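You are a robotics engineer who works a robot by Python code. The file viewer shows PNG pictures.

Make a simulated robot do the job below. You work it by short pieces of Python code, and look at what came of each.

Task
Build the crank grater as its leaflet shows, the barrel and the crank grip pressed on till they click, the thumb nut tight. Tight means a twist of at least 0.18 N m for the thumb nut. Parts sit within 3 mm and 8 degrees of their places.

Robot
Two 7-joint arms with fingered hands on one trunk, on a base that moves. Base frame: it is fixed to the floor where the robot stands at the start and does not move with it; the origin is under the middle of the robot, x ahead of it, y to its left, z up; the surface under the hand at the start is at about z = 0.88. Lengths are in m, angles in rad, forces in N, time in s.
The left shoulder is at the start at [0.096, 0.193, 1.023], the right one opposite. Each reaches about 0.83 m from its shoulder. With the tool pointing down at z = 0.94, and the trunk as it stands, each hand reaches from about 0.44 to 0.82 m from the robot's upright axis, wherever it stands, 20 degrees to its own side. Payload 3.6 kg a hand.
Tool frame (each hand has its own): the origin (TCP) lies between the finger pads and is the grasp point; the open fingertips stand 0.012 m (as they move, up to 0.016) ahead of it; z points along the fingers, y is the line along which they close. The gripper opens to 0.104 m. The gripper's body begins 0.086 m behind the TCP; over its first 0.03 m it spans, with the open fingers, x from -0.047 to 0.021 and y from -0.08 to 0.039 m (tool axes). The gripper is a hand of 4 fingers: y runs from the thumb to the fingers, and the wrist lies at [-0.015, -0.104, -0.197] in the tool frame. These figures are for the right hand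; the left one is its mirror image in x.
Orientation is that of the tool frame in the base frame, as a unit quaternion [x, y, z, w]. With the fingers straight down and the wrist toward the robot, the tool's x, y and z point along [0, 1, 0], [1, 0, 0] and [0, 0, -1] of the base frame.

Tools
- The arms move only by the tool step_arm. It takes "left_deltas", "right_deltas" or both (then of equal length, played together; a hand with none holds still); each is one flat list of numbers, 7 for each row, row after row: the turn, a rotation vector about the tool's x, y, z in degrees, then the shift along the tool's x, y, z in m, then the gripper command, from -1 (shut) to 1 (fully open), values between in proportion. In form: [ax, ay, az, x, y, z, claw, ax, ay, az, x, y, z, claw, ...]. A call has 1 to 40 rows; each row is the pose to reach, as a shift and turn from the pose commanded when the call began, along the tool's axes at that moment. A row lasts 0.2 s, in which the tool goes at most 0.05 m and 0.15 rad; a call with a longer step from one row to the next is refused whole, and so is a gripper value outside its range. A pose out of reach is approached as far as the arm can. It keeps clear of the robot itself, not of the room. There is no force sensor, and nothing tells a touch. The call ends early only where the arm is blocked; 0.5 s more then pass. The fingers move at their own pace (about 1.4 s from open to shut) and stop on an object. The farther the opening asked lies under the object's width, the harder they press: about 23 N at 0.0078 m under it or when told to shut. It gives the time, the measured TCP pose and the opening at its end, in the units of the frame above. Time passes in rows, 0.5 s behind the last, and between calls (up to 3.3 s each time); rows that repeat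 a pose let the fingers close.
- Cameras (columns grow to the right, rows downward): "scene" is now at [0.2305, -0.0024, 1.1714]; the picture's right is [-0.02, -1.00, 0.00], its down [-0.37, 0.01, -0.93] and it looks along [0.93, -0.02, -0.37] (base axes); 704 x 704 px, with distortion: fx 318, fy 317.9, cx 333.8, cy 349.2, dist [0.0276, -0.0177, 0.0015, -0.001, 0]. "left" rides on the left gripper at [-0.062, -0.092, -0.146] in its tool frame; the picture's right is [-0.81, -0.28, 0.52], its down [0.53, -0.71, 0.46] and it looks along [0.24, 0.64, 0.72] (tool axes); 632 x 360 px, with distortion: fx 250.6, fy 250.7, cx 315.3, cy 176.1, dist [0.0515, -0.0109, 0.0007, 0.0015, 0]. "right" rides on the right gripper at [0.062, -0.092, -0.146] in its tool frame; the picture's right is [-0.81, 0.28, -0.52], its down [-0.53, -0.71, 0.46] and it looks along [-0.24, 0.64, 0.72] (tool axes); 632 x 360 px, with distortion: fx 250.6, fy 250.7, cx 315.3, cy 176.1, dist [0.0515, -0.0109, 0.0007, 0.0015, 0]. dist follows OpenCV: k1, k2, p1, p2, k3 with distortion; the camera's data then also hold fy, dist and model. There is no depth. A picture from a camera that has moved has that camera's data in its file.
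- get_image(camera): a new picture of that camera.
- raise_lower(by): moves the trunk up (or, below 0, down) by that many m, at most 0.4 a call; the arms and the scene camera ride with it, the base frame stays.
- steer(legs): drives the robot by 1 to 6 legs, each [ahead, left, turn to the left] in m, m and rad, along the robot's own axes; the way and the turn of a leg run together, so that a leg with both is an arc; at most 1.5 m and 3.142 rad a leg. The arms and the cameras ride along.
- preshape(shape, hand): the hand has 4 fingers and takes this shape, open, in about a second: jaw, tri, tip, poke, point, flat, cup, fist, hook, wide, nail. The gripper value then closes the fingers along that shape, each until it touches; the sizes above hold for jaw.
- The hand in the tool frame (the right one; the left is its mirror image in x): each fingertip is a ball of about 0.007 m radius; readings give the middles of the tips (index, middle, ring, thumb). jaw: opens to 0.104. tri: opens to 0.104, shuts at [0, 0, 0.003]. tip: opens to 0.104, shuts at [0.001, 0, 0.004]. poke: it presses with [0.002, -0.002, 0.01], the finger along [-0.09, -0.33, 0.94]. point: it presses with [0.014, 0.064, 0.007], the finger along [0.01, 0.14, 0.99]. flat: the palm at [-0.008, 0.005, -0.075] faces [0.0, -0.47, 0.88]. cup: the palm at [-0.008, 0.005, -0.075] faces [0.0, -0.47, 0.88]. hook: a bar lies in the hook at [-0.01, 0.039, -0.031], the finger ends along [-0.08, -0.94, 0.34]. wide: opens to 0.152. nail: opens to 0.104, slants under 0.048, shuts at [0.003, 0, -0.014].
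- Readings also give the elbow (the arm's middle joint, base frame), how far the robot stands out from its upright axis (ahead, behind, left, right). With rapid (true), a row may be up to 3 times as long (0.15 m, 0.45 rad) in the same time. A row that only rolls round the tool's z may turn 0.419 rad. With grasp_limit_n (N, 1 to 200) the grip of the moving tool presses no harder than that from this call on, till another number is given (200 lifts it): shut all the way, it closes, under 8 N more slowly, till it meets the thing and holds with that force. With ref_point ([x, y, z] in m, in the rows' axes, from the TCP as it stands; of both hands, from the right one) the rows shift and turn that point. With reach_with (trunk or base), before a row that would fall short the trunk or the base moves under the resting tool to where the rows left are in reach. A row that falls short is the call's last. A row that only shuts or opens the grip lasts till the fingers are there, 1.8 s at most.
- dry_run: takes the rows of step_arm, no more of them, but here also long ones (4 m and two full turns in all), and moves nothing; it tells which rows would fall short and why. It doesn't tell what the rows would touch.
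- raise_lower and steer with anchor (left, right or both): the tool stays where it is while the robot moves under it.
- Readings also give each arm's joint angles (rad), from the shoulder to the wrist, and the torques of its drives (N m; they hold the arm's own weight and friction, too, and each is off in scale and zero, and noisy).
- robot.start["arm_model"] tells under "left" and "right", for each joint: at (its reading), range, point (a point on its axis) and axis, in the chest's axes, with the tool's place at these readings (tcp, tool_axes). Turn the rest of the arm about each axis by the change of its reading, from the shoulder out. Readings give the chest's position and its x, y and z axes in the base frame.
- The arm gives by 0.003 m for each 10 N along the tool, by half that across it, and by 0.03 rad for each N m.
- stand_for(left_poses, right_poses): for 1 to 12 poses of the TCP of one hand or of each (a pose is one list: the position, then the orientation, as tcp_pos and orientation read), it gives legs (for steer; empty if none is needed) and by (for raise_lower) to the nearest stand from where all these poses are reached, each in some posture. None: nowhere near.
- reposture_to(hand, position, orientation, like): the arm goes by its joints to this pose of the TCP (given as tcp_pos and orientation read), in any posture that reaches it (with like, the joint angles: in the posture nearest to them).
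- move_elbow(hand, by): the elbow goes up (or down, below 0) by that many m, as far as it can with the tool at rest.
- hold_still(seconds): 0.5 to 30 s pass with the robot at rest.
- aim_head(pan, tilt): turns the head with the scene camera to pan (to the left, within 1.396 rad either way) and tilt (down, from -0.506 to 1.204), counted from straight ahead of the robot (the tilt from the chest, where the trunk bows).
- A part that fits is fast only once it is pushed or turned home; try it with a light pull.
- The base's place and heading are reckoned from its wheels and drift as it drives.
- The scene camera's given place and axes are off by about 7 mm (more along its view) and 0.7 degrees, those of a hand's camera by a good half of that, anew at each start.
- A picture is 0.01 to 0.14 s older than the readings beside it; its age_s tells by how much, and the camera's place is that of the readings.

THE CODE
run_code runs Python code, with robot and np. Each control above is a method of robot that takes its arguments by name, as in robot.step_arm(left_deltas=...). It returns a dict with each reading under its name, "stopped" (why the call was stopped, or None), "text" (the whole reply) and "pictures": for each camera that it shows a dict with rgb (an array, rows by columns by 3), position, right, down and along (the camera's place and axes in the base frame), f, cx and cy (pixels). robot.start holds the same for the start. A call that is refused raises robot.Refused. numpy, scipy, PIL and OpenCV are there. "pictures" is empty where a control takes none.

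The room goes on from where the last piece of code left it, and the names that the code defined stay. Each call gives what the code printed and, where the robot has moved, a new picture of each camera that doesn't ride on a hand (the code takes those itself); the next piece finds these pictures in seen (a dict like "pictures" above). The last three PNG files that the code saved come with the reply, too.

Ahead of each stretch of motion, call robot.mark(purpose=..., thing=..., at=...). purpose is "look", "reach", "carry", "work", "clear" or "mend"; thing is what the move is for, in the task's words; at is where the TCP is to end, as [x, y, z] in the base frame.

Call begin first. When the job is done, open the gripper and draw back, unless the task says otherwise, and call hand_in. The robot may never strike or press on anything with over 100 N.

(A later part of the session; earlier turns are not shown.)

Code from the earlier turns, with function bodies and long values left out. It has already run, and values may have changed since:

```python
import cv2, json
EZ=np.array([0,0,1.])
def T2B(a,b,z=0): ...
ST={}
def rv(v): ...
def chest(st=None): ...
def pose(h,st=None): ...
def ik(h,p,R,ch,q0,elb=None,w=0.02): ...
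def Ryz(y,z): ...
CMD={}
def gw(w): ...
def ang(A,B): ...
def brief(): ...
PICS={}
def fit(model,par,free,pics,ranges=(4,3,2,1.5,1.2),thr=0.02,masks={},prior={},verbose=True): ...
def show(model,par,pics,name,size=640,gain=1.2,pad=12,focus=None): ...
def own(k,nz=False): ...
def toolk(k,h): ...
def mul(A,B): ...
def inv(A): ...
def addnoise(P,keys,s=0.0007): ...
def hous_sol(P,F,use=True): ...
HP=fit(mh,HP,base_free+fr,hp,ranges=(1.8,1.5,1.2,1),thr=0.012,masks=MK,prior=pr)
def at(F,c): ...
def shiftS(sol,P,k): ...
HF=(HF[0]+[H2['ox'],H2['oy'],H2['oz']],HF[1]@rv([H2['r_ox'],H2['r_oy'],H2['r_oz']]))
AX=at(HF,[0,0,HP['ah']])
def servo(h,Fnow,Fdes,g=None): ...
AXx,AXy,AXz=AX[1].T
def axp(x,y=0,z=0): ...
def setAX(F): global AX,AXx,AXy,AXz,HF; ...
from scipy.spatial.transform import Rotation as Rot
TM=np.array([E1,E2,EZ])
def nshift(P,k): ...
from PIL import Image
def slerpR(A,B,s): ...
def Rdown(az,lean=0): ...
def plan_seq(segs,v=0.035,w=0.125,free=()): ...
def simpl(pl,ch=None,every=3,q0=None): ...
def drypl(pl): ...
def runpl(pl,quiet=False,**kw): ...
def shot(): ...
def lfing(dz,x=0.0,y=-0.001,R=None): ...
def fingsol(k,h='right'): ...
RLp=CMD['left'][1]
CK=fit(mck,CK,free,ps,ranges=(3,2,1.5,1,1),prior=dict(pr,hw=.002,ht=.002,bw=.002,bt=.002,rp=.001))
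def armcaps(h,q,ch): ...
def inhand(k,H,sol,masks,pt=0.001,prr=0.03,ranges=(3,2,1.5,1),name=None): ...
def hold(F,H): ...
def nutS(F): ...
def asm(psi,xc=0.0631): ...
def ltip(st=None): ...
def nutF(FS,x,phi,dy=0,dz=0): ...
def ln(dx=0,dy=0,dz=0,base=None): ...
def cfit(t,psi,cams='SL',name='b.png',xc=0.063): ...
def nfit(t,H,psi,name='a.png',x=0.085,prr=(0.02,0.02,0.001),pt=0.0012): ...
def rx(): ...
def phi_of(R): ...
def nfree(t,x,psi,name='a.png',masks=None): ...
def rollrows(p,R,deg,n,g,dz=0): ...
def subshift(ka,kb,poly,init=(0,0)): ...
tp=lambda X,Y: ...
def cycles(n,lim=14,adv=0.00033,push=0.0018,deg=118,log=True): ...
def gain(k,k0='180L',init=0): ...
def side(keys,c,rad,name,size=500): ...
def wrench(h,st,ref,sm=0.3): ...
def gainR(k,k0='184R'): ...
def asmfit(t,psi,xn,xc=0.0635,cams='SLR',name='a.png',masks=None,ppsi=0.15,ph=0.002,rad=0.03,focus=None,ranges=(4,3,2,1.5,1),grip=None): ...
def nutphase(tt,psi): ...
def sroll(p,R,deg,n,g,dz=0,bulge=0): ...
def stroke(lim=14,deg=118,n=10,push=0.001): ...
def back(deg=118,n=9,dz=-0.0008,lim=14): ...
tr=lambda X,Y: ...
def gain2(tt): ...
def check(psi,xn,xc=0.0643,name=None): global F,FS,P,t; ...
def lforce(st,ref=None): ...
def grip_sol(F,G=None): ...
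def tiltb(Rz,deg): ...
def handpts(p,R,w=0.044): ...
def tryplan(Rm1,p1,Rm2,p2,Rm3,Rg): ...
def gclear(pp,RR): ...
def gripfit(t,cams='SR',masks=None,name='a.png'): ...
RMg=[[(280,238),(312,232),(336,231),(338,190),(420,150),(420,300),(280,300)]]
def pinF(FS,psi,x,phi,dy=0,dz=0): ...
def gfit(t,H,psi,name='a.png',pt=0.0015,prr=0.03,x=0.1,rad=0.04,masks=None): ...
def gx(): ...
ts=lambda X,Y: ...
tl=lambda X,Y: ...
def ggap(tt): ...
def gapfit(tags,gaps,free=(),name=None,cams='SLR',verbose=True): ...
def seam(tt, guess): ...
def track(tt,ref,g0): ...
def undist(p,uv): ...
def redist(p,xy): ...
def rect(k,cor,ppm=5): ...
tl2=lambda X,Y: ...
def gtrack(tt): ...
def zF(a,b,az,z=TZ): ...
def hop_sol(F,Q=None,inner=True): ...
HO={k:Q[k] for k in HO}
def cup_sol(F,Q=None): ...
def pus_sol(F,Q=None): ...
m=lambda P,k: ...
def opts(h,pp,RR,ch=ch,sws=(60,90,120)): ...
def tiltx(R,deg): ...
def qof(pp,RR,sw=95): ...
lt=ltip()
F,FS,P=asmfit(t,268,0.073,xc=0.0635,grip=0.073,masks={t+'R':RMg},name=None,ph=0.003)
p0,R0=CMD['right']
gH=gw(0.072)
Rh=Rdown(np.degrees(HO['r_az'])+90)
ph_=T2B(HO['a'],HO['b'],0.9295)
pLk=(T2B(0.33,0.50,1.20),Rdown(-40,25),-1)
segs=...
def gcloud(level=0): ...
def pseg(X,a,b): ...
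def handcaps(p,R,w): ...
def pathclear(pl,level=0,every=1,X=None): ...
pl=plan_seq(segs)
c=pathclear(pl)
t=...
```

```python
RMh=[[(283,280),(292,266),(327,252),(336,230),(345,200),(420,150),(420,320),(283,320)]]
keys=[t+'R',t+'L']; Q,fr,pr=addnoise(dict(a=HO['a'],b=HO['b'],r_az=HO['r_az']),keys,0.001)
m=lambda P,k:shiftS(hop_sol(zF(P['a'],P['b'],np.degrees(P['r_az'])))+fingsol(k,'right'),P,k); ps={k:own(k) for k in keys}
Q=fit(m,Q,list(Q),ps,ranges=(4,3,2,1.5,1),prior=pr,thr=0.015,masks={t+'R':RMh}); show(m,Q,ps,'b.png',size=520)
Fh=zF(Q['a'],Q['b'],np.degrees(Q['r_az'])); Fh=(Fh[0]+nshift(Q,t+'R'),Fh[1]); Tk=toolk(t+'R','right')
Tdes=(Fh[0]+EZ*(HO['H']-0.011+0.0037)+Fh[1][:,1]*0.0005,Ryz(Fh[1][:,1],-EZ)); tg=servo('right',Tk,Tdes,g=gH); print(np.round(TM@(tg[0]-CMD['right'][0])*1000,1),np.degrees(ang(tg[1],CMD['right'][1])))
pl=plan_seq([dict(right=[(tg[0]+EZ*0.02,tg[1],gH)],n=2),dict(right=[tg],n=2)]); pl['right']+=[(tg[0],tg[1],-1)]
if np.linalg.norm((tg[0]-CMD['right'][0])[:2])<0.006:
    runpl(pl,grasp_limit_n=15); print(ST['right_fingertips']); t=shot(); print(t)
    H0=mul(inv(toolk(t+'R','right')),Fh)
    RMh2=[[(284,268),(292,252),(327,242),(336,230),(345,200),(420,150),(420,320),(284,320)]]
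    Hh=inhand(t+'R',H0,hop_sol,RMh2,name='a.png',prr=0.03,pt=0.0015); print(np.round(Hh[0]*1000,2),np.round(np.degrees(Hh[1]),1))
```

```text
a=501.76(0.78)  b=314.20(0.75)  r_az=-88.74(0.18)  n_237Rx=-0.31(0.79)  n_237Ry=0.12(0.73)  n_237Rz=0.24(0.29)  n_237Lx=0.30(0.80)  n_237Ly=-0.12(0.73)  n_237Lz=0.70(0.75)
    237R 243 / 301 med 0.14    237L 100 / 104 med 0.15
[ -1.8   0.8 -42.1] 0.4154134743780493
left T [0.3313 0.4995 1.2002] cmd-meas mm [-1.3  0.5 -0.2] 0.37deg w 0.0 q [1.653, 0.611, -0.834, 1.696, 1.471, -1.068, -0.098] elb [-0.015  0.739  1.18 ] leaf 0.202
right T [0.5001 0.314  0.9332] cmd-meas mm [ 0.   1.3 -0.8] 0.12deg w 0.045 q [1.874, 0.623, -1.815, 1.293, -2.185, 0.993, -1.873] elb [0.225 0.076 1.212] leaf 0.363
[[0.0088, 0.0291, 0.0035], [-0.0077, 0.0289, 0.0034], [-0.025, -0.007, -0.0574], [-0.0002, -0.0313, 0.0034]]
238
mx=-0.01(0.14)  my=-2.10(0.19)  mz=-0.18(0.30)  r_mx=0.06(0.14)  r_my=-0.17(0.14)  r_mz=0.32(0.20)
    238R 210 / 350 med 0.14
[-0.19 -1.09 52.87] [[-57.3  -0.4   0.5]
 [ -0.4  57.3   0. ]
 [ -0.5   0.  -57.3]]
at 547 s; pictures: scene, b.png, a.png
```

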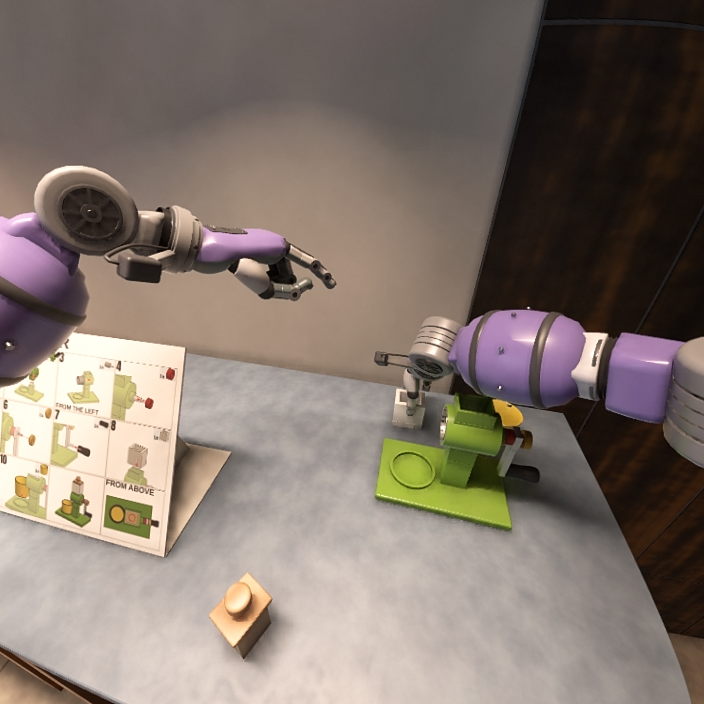

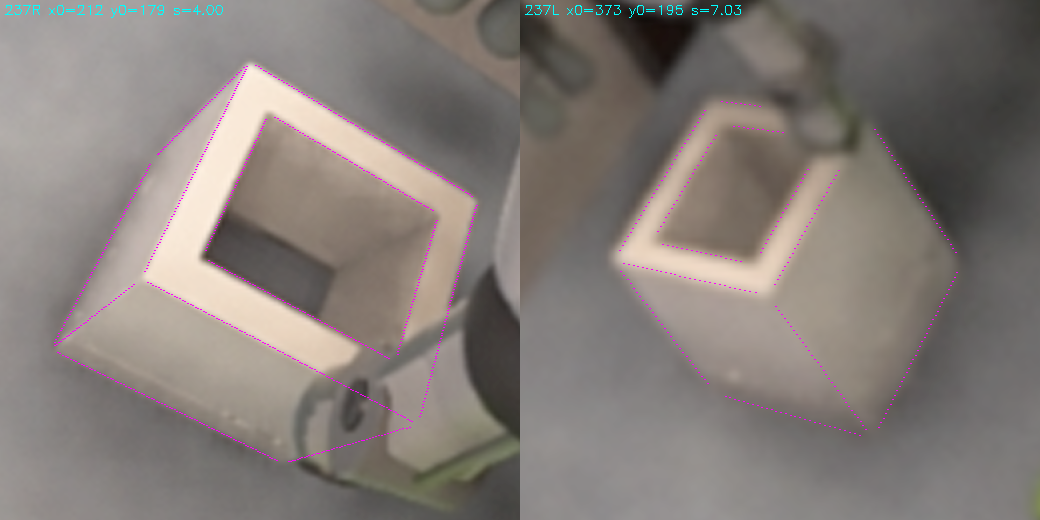

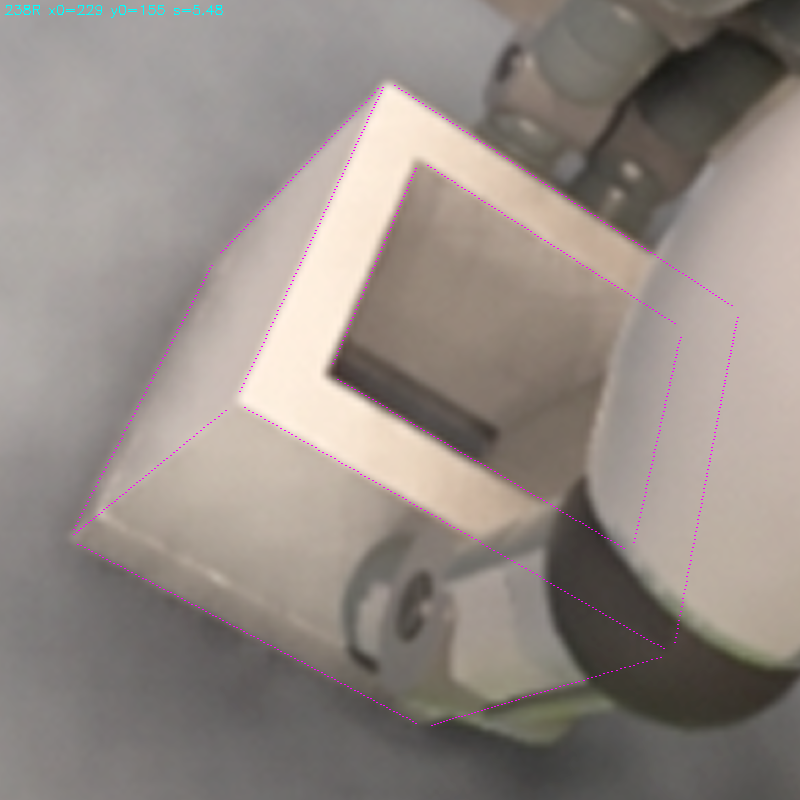

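```python
F,FS,P=asmfit('237',268,0.073,xc=0.0635,grip=0.073,cams='SL',masks={},name='b.png',rad=0.09,focus=axp(0.03,0,-0.03)); print('tilt (a,b)',np.round(np.degrees(TM@F[1][:,2])[:2],2))
setAX(F)
def colF(F,dz,dx=0,dy=0): return at(F,[HP['kx0']+dx,dy,HP['kh']+dz])
tgt=hold(colF(HF,0.007),Hh); p0,R0=CMD['right']
segs=[dict(right=[(p0+EZ*0.025,R0,-1)],n=2),dict(right=[(T2B(0.485,0.305,1.10),R0,-1),(T2B(0.43,0.275,1.15),tgt[1],-1),(tgt[0]+EZ*0.02,tgt[1],-1)],v=0.04),dict(right=[tgt],n=2)]
pl=plan_seq(segs); X=gcloud(0); cl=[]
for pp,RR,_ in pl['right']:
    Fq=mul((pp,RR),Hh); L=np.abs((X-Fq[0])@Fq[1]-[0,0,HO['H']/2])-[HO['lx']/2,HO['ly']/2,HO['H']/2]; cl.append(int(1000*np.linalg.norm(np.maximum(L,0),axis=1).min()))
print(cl,pathclear(pl)); simpl(pl,every=4)
robot.mark(purpose='carry',thing='hopper',at=[float(x) for x in tgt[0]-EZ*0.017]); runpl(pl,grasp_limit_n=15); refR=ST
t=shot(); print(t)
def topfit(t,H,sol,masks,base=None,name='a.png',pt=0.0015,prr=0.015,focus=None,rad=0.05,cams='SLR',ranges=(4,3,2,1.5,1),ph=0.002):
    keys=[t+c for c in cams]; F0=mul(toolk(t+'R','right'),H)
    P=dict(ox=0.,oy=0.,oz=0.,r_ox=0.,r_oy=0.,r_oz=0.,mx=0.,my=0.,mz=0.,r_mx=0.,r_my=0.,r_mz=0.)
    pr=dict(ox=ph,oy=ph,oz=.001,r_ox=.006,r_oy=.006,r_oz=.015,mx=pt,my=pt,mz=pt,r_mx=prr,r_my=prr,r_mz=prr)
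    P,fr,p2=addnoise(P,keys,0.002); pr.update(p2)
    FH=lambda P:(HF[0]+[P['ox'],P['oy'],P['oz']],HF[1]@rv([P['r_ox'],P['r_oy'],P['r_oz']]))
    FM=lambda P:(F0[0]+np.array([P['mx'],P['my'],P['mz']]),F0[1]@rv([P['r_mx'],P['r_my'],P['r_mz']]))
    occ={k:fingsol(k,'right') for k in keys}
    m=lambda P,k:shiftS(hous_sol(HP,FH(P))+(base(FH(P)) if base else [])+sol(FM(P))+occ[k],P,k)
    ps={k:own(k) for k in keys}; P=fit(m,P,list(P),ps,ranges=ranges,masks=masks,prior=pr,thr=0.015,verbose=False)
    F,M=FH(P),FM(P); C=colF(F,0); L=mul(inv(C),M)
    print(t,'housing',np.round([P[n]*1000 for n in('ox','oy','oz')],1),np.round(np.degrees([P[n] for n in('r_ox','r_oy','r_oz')]),2),'| part vs collar top mm',np.round(L[0]*1000,2),'rot deg',np.round(np.degrees(Rot.from_matrix(L[1]).as_rotvec()),2))
    if name: show(m,P,ps,name,focus=(C[0] if focus is None else focus,rad),size=530)
    return F,M,P
RMh2=[[(284,268),(292,252),(327,242),(336,215),(345,195),(420,150),(420,320),(340,300),(284,290)]]
F,M,P=topfit(t,Hh,hop_sol,{t+'R':RMh2},focus=colF(HF,0.01)[0],rad=0.06)
```

```text
237 ox=-1.60 oy=1.15 oz=0.83 r_ox=-0.47 r_oy=-0.03 r_oz=0.30 x0=34.30 sy=0.04 sz=-0.45 xc=63.28 xn=72.77 xs=51.22 r_psi=270.43 xg=71.49 | nut-crank gap 0.78
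tilt (a,b) [-0.34 -0.16]
AX [0.355  0.2338 1.0179] dir [-0.71 -0.16]
[104, 99, 84, 79, 74, 70, 49, 35, 27, 26, 16, 6] [(35, 54), (43, 55), (62, 57), (83, 65), (104, 79), (119, 89), (121, 77), (128, 74), (120, 66), (119, 65), (109, 55), (99, 45)]
0  | r [0.5  0.32 0.94] [ 1.9  0.6 -1.8  1.3 -2.2  1.  -1.9] e0.000 elb[0.23 0.08 1.22] leaf 0.275 | arms 0.145
4  | r [0.49 0.31 1.07] [ 2.1  0.7 -1.7  1.4 -2.   1.2 -2. ] e0.000 elb[0.22 0.05 1.28] leaf 0.282 | arms 0.101
8  | r [0.39 0.25 1.15] [ 2.3  1.  -1.7  1.9 -1.9  1.5 -1.9] e0.000 elb[ 0.17 -0.03  1.31] leaf 0.338 | arms 0.154
11  | r [0.36 0.23 1.13] [ 2.3  1.1 -1.7  2.1 -2.   1.5 -1.8] e0.000 elb[ 0.16 -0.06  1.29] leaf 0.348 | arms 0.171
left T [0.33   0.4986 1.2014] cmd-meas mm [-0.   1.4 -1.4] 0.52deg w 0.0 q [1.663, 0.62, -0.852, 1.7, 1.48, -1.054, -0.096] elb [-0.017  0.741  1.183] leaf 0.203
right T [0.3555 0.2327 1.1278] cmd-meas mm [-0.1  0.5 -0.3] 0.30deg w 0.0434 q [2.293, 1.084, -1.689, 2.096, -1.969, 1.504, -1.787] elb [ 0.158 -0.057  1.293] leaf 0.462
239
239 housing [ 0.3  0.4 -0. ] [-0.11  0.19  0.02] | part vs collar top mm [-0.76 -1.56  8.49] rot deg [ 0.04 -0.32  0.02]
at 550 s; pictures: scene, b.png, a.png
```

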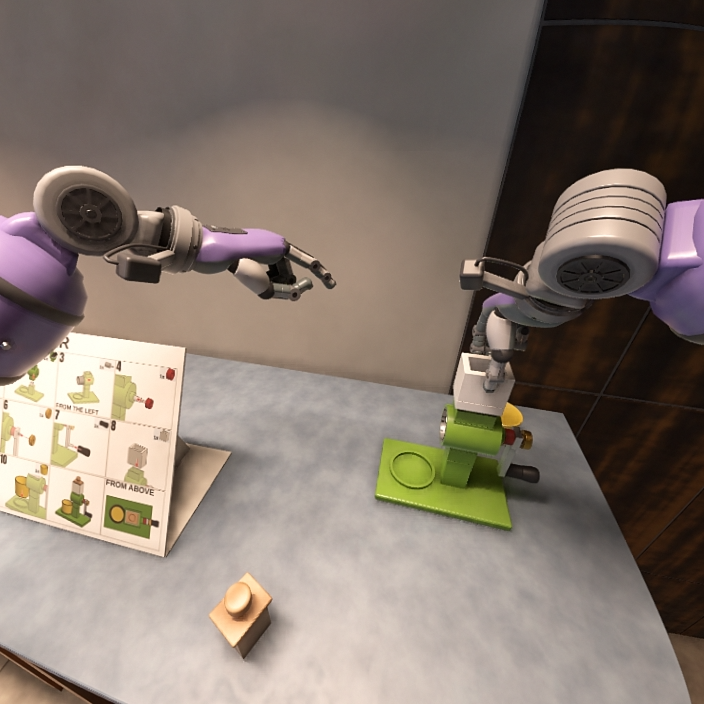

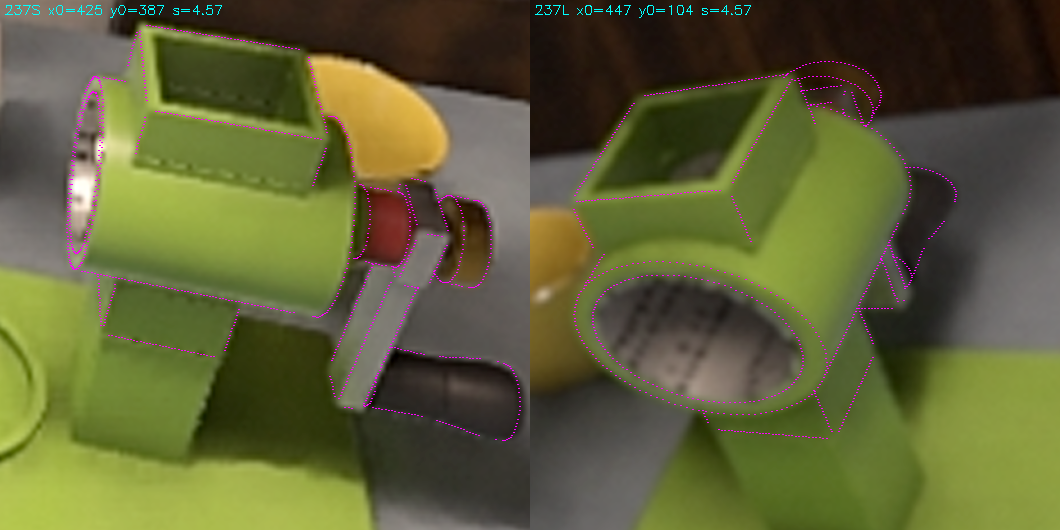

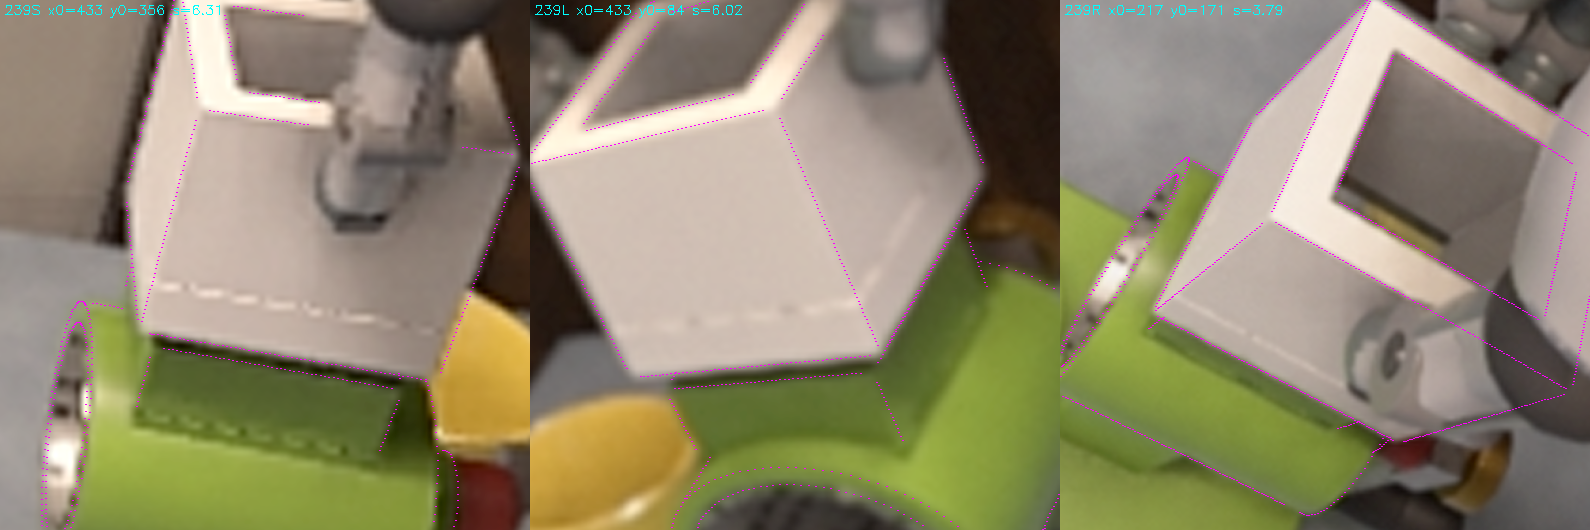

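```python
import inspect
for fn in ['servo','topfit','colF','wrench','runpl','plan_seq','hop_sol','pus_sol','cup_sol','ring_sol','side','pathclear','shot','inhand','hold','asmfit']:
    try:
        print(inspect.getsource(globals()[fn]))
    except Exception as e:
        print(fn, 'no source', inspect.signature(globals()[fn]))
print(brief(ST) if True else '')
```

```text
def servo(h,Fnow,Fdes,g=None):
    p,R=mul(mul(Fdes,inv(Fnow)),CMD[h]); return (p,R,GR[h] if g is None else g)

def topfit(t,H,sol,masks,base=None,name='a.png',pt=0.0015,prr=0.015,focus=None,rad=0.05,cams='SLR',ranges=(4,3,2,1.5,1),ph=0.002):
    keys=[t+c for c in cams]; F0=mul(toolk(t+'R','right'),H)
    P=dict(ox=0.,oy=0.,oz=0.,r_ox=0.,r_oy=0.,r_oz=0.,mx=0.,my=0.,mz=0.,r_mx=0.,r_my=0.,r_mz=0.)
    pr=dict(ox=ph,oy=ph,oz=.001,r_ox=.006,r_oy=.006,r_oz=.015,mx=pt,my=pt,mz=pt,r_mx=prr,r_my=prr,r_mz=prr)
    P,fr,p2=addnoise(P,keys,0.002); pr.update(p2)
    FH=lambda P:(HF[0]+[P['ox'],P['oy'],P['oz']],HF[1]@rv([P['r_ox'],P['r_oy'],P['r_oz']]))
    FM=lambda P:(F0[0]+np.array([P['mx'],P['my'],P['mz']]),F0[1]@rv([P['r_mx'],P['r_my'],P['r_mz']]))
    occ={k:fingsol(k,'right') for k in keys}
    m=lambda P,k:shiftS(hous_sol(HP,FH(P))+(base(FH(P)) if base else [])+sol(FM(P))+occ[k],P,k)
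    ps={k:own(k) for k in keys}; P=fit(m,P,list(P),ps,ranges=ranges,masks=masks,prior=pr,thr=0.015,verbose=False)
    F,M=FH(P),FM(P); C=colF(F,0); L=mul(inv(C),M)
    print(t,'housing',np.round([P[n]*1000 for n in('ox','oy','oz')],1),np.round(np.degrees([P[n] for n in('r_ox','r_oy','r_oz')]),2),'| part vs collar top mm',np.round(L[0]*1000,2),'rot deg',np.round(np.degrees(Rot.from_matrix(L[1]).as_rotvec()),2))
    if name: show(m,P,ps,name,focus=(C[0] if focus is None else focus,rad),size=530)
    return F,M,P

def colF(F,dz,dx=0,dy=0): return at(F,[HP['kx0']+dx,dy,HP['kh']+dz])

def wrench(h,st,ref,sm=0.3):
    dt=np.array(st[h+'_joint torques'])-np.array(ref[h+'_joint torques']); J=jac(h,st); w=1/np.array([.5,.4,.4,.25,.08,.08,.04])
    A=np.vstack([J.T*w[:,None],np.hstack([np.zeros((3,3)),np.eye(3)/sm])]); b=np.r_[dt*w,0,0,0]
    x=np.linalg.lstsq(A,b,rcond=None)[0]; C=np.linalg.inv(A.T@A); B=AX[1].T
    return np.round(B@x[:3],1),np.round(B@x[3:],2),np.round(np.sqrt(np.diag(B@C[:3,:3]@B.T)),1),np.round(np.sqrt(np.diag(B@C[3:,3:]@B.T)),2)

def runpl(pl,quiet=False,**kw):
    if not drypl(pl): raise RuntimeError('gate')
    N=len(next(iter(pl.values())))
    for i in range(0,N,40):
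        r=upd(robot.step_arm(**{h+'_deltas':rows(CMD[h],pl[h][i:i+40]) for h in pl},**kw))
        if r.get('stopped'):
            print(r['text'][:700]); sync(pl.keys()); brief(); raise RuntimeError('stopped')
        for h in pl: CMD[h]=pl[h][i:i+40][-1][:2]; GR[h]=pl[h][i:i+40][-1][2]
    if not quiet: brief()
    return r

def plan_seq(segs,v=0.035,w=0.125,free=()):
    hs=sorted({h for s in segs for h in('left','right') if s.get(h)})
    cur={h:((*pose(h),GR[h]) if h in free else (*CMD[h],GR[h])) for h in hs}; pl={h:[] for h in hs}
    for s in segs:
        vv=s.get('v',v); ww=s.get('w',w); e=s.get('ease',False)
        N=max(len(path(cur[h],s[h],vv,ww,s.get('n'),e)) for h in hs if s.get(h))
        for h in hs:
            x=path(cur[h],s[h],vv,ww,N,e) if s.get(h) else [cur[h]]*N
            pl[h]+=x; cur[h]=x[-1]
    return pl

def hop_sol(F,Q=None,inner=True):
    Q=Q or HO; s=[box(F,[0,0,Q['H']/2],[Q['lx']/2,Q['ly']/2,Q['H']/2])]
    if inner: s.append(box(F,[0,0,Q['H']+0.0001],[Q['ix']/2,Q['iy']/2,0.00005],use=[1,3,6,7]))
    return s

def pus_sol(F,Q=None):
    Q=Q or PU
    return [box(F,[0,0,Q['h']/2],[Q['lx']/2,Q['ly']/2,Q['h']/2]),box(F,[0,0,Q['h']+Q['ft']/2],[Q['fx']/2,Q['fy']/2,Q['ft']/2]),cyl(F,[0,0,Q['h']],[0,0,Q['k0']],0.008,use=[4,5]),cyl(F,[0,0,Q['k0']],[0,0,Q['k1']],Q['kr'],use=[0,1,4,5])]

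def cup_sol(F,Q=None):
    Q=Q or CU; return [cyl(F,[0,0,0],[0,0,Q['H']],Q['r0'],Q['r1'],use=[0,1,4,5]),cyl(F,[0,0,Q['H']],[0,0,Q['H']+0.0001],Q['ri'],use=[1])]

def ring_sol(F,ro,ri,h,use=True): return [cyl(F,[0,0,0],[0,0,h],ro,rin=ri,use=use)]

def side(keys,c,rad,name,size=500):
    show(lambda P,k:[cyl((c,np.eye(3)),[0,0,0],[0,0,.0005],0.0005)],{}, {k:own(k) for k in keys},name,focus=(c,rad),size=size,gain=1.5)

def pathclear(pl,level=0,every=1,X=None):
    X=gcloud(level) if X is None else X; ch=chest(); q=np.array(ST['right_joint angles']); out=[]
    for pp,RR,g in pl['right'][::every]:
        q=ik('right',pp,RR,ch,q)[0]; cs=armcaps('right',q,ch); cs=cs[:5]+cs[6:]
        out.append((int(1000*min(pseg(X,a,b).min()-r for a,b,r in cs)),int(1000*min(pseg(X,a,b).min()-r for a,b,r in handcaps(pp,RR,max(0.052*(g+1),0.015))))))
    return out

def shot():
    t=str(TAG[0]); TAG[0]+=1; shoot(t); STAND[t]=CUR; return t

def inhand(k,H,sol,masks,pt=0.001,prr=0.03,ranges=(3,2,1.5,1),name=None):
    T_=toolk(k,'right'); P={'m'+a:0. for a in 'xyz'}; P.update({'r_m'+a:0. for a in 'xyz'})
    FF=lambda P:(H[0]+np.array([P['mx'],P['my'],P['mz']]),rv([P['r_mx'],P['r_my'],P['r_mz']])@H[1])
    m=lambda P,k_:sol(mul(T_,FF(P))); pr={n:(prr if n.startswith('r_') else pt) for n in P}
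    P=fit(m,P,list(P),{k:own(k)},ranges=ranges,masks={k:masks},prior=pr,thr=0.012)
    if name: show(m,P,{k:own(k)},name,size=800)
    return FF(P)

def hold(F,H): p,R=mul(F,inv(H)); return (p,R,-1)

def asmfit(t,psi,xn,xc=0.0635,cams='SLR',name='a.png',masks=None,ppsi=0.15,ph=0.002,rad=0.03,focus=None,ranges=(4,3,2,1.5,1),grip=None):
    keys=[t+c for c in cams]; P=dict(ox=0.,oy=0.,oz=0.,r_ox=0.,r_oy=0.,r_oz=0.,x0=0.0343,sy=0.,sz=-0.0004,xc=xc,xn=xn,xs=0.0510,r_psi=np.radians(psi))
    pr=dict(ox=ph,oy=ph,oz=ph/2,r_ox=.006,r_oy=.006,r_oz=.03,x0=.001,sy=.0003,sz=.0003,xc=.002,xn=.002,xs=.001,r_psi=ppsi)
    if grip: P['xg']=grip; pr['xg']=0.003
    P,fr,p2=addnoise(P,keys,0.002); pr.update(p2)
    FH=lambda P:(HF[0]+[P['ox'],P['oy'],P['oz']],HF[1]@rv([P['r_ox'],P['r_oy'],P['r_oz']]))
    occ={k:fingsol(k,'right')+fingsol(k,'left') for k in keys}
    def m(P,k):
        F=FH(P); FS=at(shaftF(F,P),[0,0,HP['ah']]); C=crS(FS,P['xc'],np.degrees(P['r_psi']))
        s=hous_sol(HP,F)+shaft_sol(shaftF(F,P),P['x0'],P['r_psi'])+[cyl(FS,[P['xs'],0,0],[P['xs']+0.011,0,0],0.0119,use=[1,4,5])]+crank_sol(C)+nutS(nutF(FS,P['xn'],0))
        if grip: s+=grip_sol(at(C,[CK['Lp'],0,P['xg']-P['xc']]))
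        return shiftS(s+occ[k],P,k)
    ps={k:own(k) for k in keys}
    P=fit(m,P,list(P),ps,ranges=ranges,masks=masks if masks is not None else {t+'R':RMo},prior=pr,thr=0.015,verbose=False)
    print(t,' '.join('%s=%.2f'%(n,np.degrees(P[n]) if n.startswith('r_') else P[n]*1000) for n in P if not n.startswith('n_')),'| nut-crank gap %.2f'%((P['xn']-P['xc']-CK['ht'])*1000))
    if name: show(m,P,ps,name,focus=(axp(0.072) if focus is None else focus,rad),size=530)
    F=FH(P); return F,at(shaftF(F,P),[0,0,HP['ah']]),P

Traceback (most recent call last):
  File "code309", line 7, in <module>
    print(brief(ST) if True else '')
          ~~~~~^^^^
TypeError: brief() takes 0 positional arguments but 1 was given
at 550 s; pictures: none, as the robot has not moved
```

```python
robot.mark(purpose='carry',thing='hopper',at=[float(x) for x in servo('right',M,colF(F,-0.010))[0]])
pl=plan_seq([dict(right=[servo('right',M,colF(F,0.002))],n=3,ease=True)])
r=runpl(pl,grasp_limit_n=15)
refR=ST
t=shot()
F,M,P=topfit(t,Hh,hop_sol,{t+'R':RMh2},focus=colF(HF,0.01)[0],rad=0.06)
print(HP,HO)
```

```text
left T [0.3301 0.4986 1.2012] cmd-meas mm [-0.1  1.4 -1.2] 0.37deg w 0.0 q [1.663, 0.62, -0.852, 1.7, 1.48, -1.054, -0.096] elb [-0.017  0.741  1.183] leaf 0.203
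right T [0.3587 0.2312 1.1224] cmd-meas mm [-1.7  0.9 -1.4] 0.28deg w 0.0435 q [2.278, 1.093, -1.693, 2.094, -1.979, 1.485, -1.787] elb [ 0.158 -0.059  1.29 ] leaf 0.462
240 housing [ 1.1 -0.3 -0.5] [ 0.11  0.06 -0.09] | part vs collar top mm [1.03 0.46 3.01] rot deg [-0.54 -0.02  1.57]
{'hx': np.float64(-0.007307269082761636), 'hy': np.float64(-0.0004999305165239841), 'hz': np.float64(0.09849990709944074), 'r_hx': np.float64(0.015165048070459377), 'r_hy': np.float64(0.008704074478857465), 'r_hz': np.float64(-0.02545685131881981), 'fx': np.float64(0.0393576795441793), 'fy': np.float64(0.03378713014674146), 'x0': np.float64(-0.03492996162172398), 'x1': np.float64(0.03953434175390693), 'x2': np.float64(0.05033581853292003), 'ah': np.float64(0.05751207449072074), 'R': np.float64(0.03229541612906223), 'Ri': np.float64(0.027018355454703043), 'kx0': np.float64(9.220164076070867e-05), 'kx': np.float64(0.051676711018039806), 'ky': np.float64(0.04215317426112526), 'kh': np.float64(0.1072322757452552), 'bR': np.float64(0.011885575038901188), 'ta': np.float64(0.4262971765688574), 'tb': np.float64(0.9541706985259233), 'r_t': np.float64(-0.42938623296495515), 'n_17Sx': np.float64(-0.000775237326401153), 'n_17Sy': np.float64(0.0002595962695981483), 'n_17Sz': np.float64(-8.809590726419886e-05), 'n_16Sx': np.float64(0.000374182247485652), 'n_16Sy': np.float64(-0.0001981552082284935), 'n_16Sz': np.float64(-0.0007183469391858551), 'n_10Sx': np.float64(0.0005174553760847963), 'n_10Sy': np.float64(0.0013065928365679682), 'n_10Sz': np.float64(-0.000523608463607061), 'n_7Rx': np.float64(-0.0001678154704890659), 'n_7Ry': np.float64(-0.0002245669608947882), 'n_7Rz': np.float64(0.000584391376096915), 'n_8Rx': np.float64(-0.00029664106120303325), 'n_8Ry': np.float64(0.00037386265598607447), 'n_8Rz':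 np.float64(-0.00021523138552653062), 'n_6Rx': np.float64(-0.00024277216630794394), 'n_6Ry': np.float64(-0.00017953769338302007), 'n_6Rz': np.float64(-3.995478854976093e-05), 'n_5Rx': np.float64(0.0002332138329317832), 'n_5Ry': np.float64(-4.532214632456251e-05), 'n_5Rz': np.float64(3.105054178539833e-05), 'n_4Rx': np.float64(0.0003830595236626565), 'n_4Ry': np.float64(-5.306279985552454e-05), 'n_4Rz': np.float64(3.824276427227492e-05), 'n_4Lx': np.float64(8.980965107716173e-05), 'n_4Ly': np.float64(0.00012968291049113875), 'n_4Lz': np.float64(-2.488247097406635e-05)} {'a': np.float64(0.5019268974202702), 'b': np.float64(0.3145332225687447), 'r_az': np.float64(-1.5516437829649095), 'lx': np.float64(0.06037164863845288), 'ly': np.float64(0.05036374325708203), 'H': np.float64(0.06077853176674085), 'ix': np.float64(0.04361229672562907), 'iy': np.float64(0.03330868294454667)}
at 551 s; pictures: scene, a.png
```

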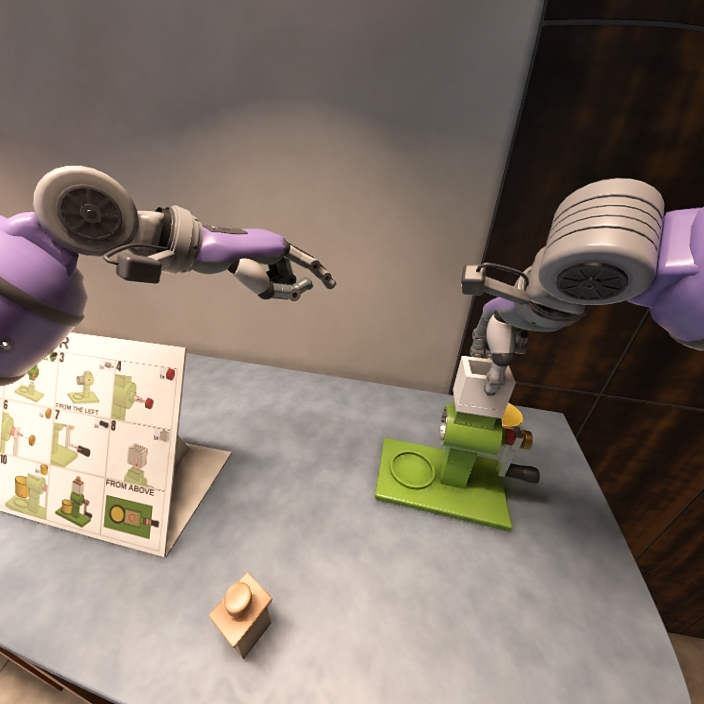

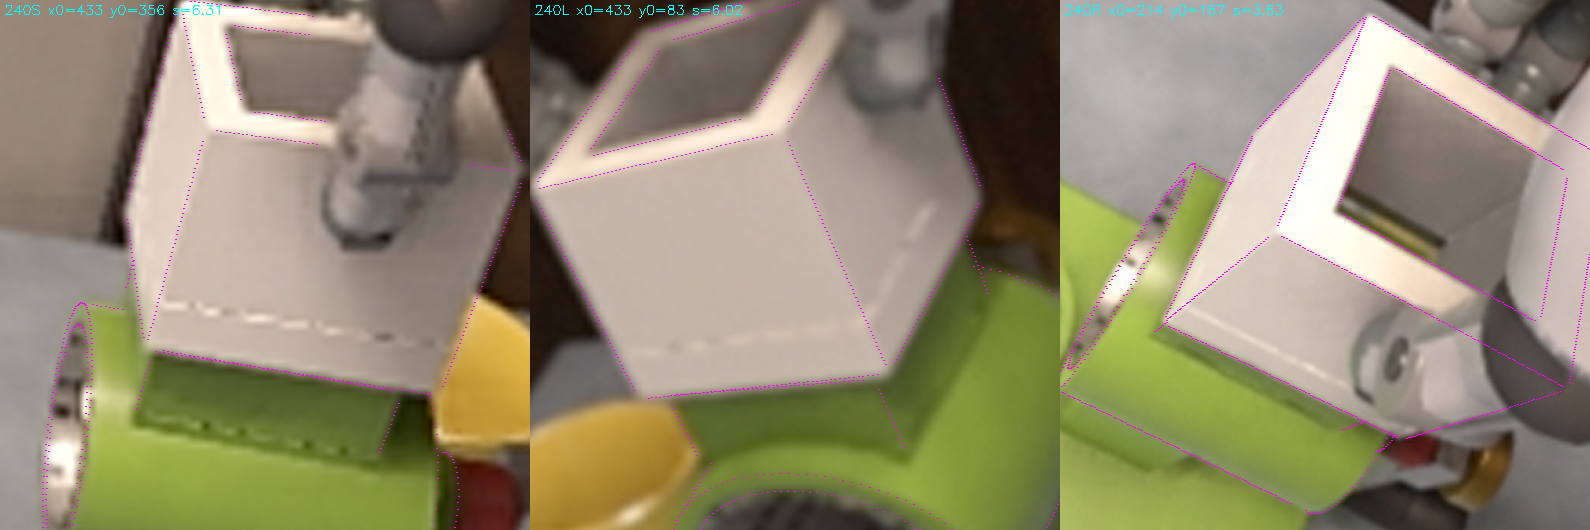

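```python
Mm=(M[0],M[1]@rv([0,0,np.radians(-0.5)]))
pl=plan_seq([dict(right=[servo('right',Mm,colF(F,0.0015))],n=1),dict(right=[servo('right',Mm,colF(F,-0.003))],n=3)])
r=runpl(pl,grasp_limit_n=15)
print(wrench('right',ST,refR)[:2])
t=shot()
F,M,P=topfit(t,Hh,hop_sol,{t+'R':RMh2},focus=colF(HF,0.01)[0],rad=0.06)
```

```text
left T [0.3297 0.4988 1.2014] cmd-meas mm [ 0.3  1.2 -1.4] 0.52deg w 0.0 q [1.662, 0.62, -0.852, 1.7, 1.48, -1.054, -0.096] elb [-0.017  0.741  1.183] leaf 0.203
right T [0.357  0.233  1.1199] cmd-meas mm [-0.9  0.2 -4.9] 0.17deg w 0.0433 q [2.269, 1.089, -1.696, 2.107, -2.002, 1.492, -1.752] elb [ 0.158 -0.058  1.289] leaf 0.458
(array([-0.3, -0.2, -5.5]), array([ 0.12, -0.16, -0.17]))
241 housing [1.7 0.1 0.1] [-0.04  0.23  0.15] | part vs collar top mm [-1.11 -0.47  0.39] rot deg [ 0.37 -0.42 -0.62]
at 552 s; pictures: scene, a.png
```

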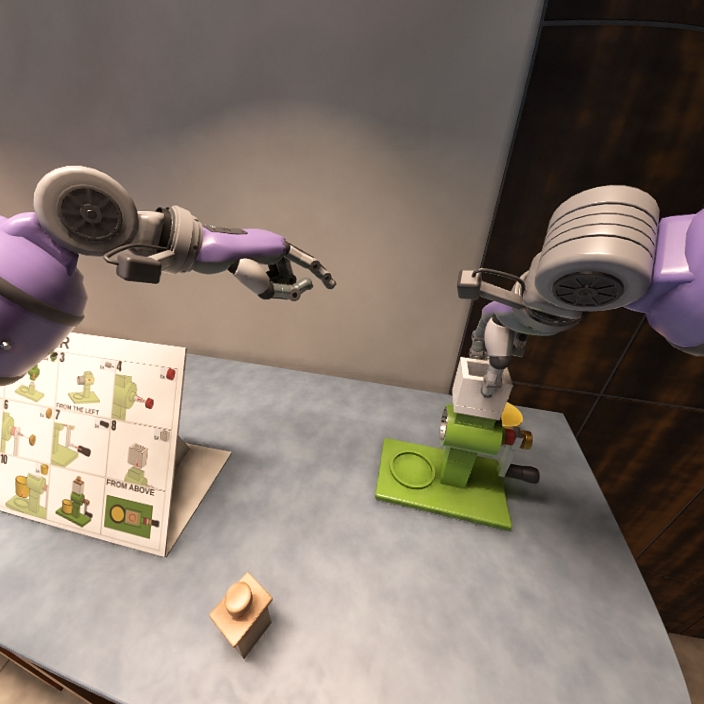

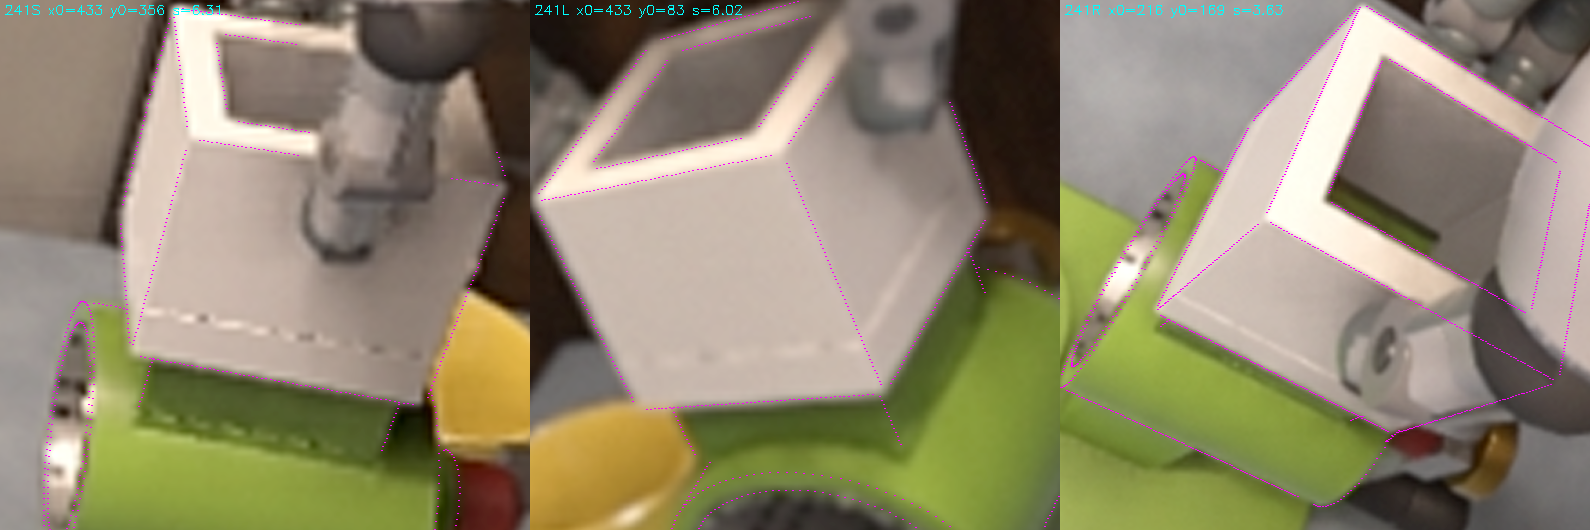

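```python
p,R=CMD['right']; Rc=F[1]
pl=plan_seq([dict(right=[(p+Rc@np.array([0.0013,0.0005,0.001]),R,-1)],n=2),dict(right=[(p+Rc@np.array([0.0013,0.0005,-0.0005]),R,-1)],n=1)])
r=runpl(pl,grasp_limit_n=15)
print(wrench('right',ST,refR)[:2])
t=shot()
F,M,P=topfit(t,Hh,hop_sol,{t+'R':RMh2},focus=colF(HF,0.01)[0],rad=0.06)
```

```text
left T [0.3296 0.4989 1.2011] cmd-meas mm [ 0.4  1.1 -1.1] 0.52deg w 0.0 q [1.656, 0.62, -0.853, 1.698, 1.48, -1.051, -0.098] elb [-0.017  0.742  1.184] leaf 0.203
right T [0.3574 0.2324 1.1196] cmd-meas mm [-0.8 -0.5 -5.1] 0.17deg w 0.0433 q [2.283, 1.089, -1.723, 2.105, -2.0, 1.477, -1.751] elb [ 0.158 -0.057  1.293] leaf 0.458
(array([ 1.2,  0.3, -8.4]), array([ 0.29,  0.06, -0.07]))
242 housing [ 1.7  0.2 -0.2] [0.04 0.28 0.1 ] | part vs collar top mm [-0.96 -0.29  0.08] rot deg [ 0.04 -0.11 -0.6 ]
at 553 s; pictures: scene, a.png
```

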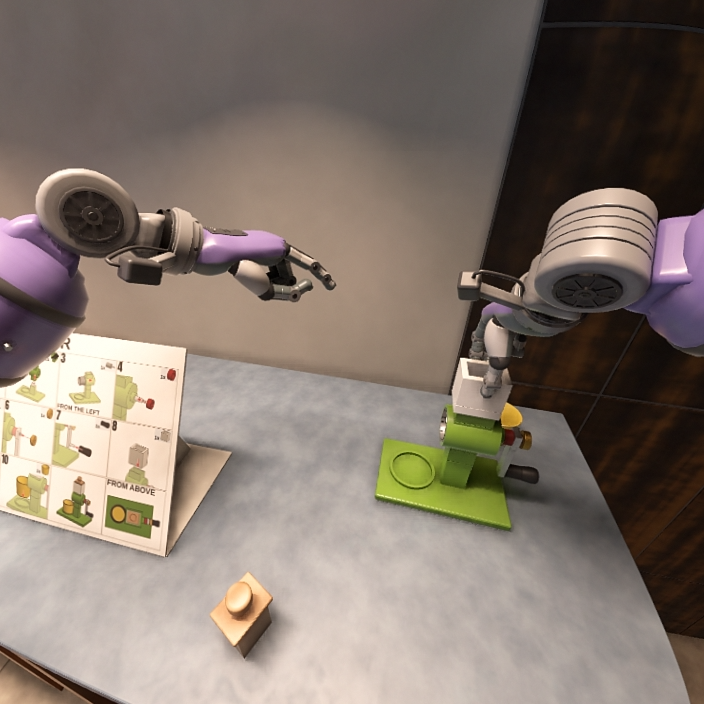

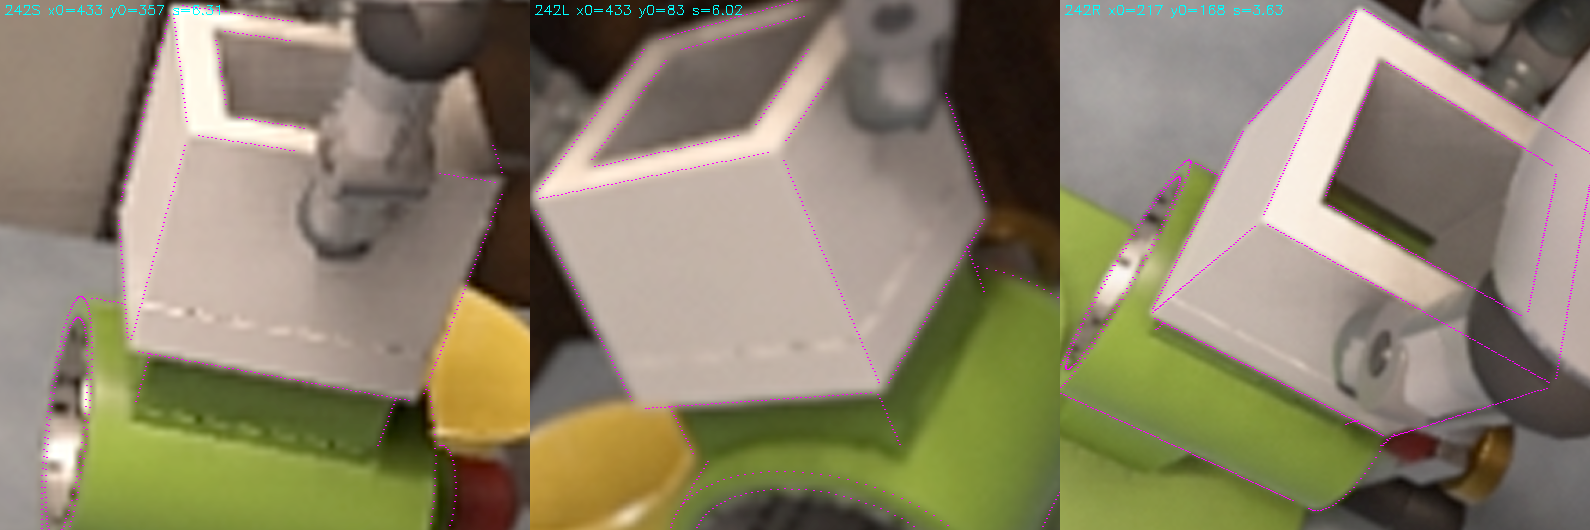

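```python
p,R=CMD['right']; Rc=F[1]
pl=plan_seq([dict(right=[(p+Rc@np.array([0.0005,0.0003,0.0045]),rv(Rc[:,2]*np.radians(0.4))@R,-1)],n=2)])
r=runpl(pl,grasp_limit_n=15)
print(wrench('right',ST,refR)[:2])
t=shot()
F,M,P=topfit(t,Hh,hop_sol,{t+'R':RMh2},focus=colF(HF,0.0)[0],rad=0.045)
```

```text
left T [0.3301 0.4988 1.2013] cmd-meas mm [-0.1  1.2 -1.3] 0.52deg w 0.0 q [1.656, 0.62, -0.853, 1.698, 1.48, -1.051, -0.098] elb [-0.016  0.742  1.184] leaf 0.203
right T [0.3585 0.2296 1.1196] cmd-meas mm [-1.6  1.7 -0.6] 0.33deg w 0.0433 q [2.285, 1.1, -1.721, 2.11, -2.002, 1.471, -1.761] elb [ 0.157 -0.06   1.292] leaf 0.461
(array([-0. , -0.5, -0.3]), array([ 0.15, -0.05, -0.06]))
243 housing [ 1.   0.1 -0.3] [ 0.02  0.3  -0.09] | part vs collar top mm [ 0.56  0.82 -0.15] rot deg [ 0.49  0.56 -0.36]
at 554 s; pictures: scene, a.png
```

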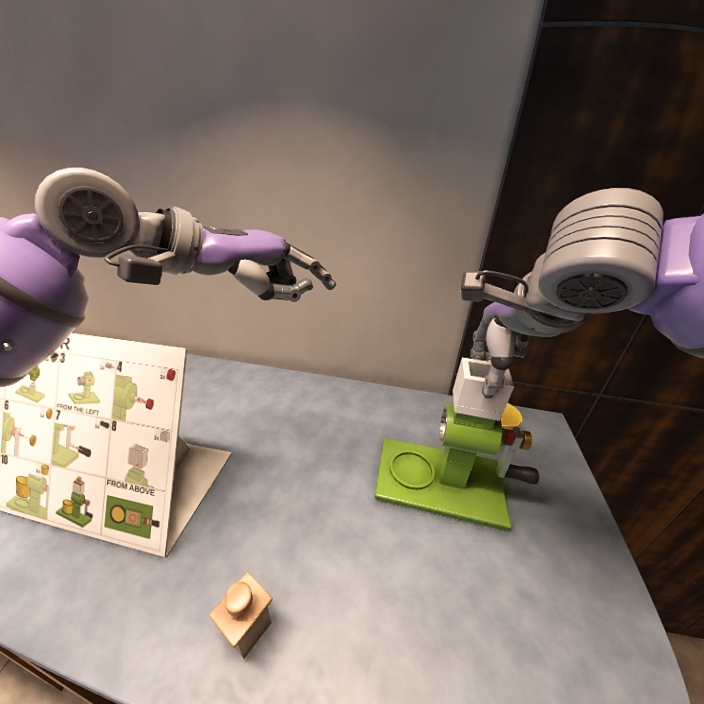

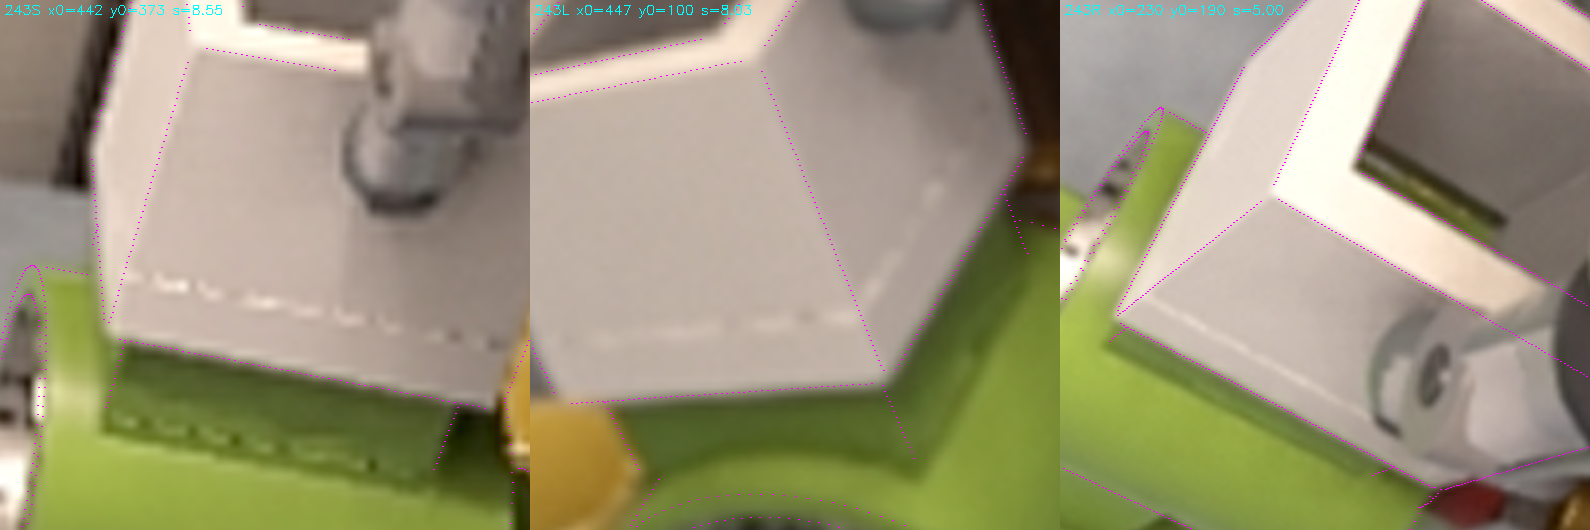

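```python
p,R=CMD['right']; Rc=F[1]
pl=plan_seq([dict(right=[(p+Rc@np.array([-0.0003,-0.0006,-0.001]),R,-1)],n=2),dict(right=[(p+Rc@np.array([-0.0003,-0.0006,-0.004]),R,-1)],n=3)])
r=runpl(pl,grasp_limit_n=15)
print(wrench('right',ST,refR)[:2])
t=shot()
F,M,P=topfit(t,Hh,hop_sol,{t+'R':RMh2},focus=colF(HF,0.0)[0],rad=0.045)
```

```text
left T [0.3302 0.4987 1.2012] cmd-meas mm [-0.2  1.3 -1.2] 0.37deg w 0.0 q [1.656, 0.62, -0.853, 1.698, 1.48, -1.051, -0.098] elb [-0.016  0.741  1.184] leaf 0.203
right T [0.3572 0.2301 1.1169] cmd-meas mm [-0.9  1.6 -1.9] 0.46deg w 0.0433 q [2.278, 1.1, -1.723, 2.115, -2.011, 1.468, -1.754] elb [ 0.157 -0.06   1.291] leaf 0.460
(array([-0. , -0.4, -0.9]), array([ 0.1 ,  0.01, -0.07]))
244 housing [1.1 0.2 0.3] [-0.04  0.1   0.1 ] | part vs collar top mm [ 0.86  0.47 -2.8 ] rot deg [ 0.86 -0.11 -0.2 ]
at 555 s; pictures: scene, a.png
```

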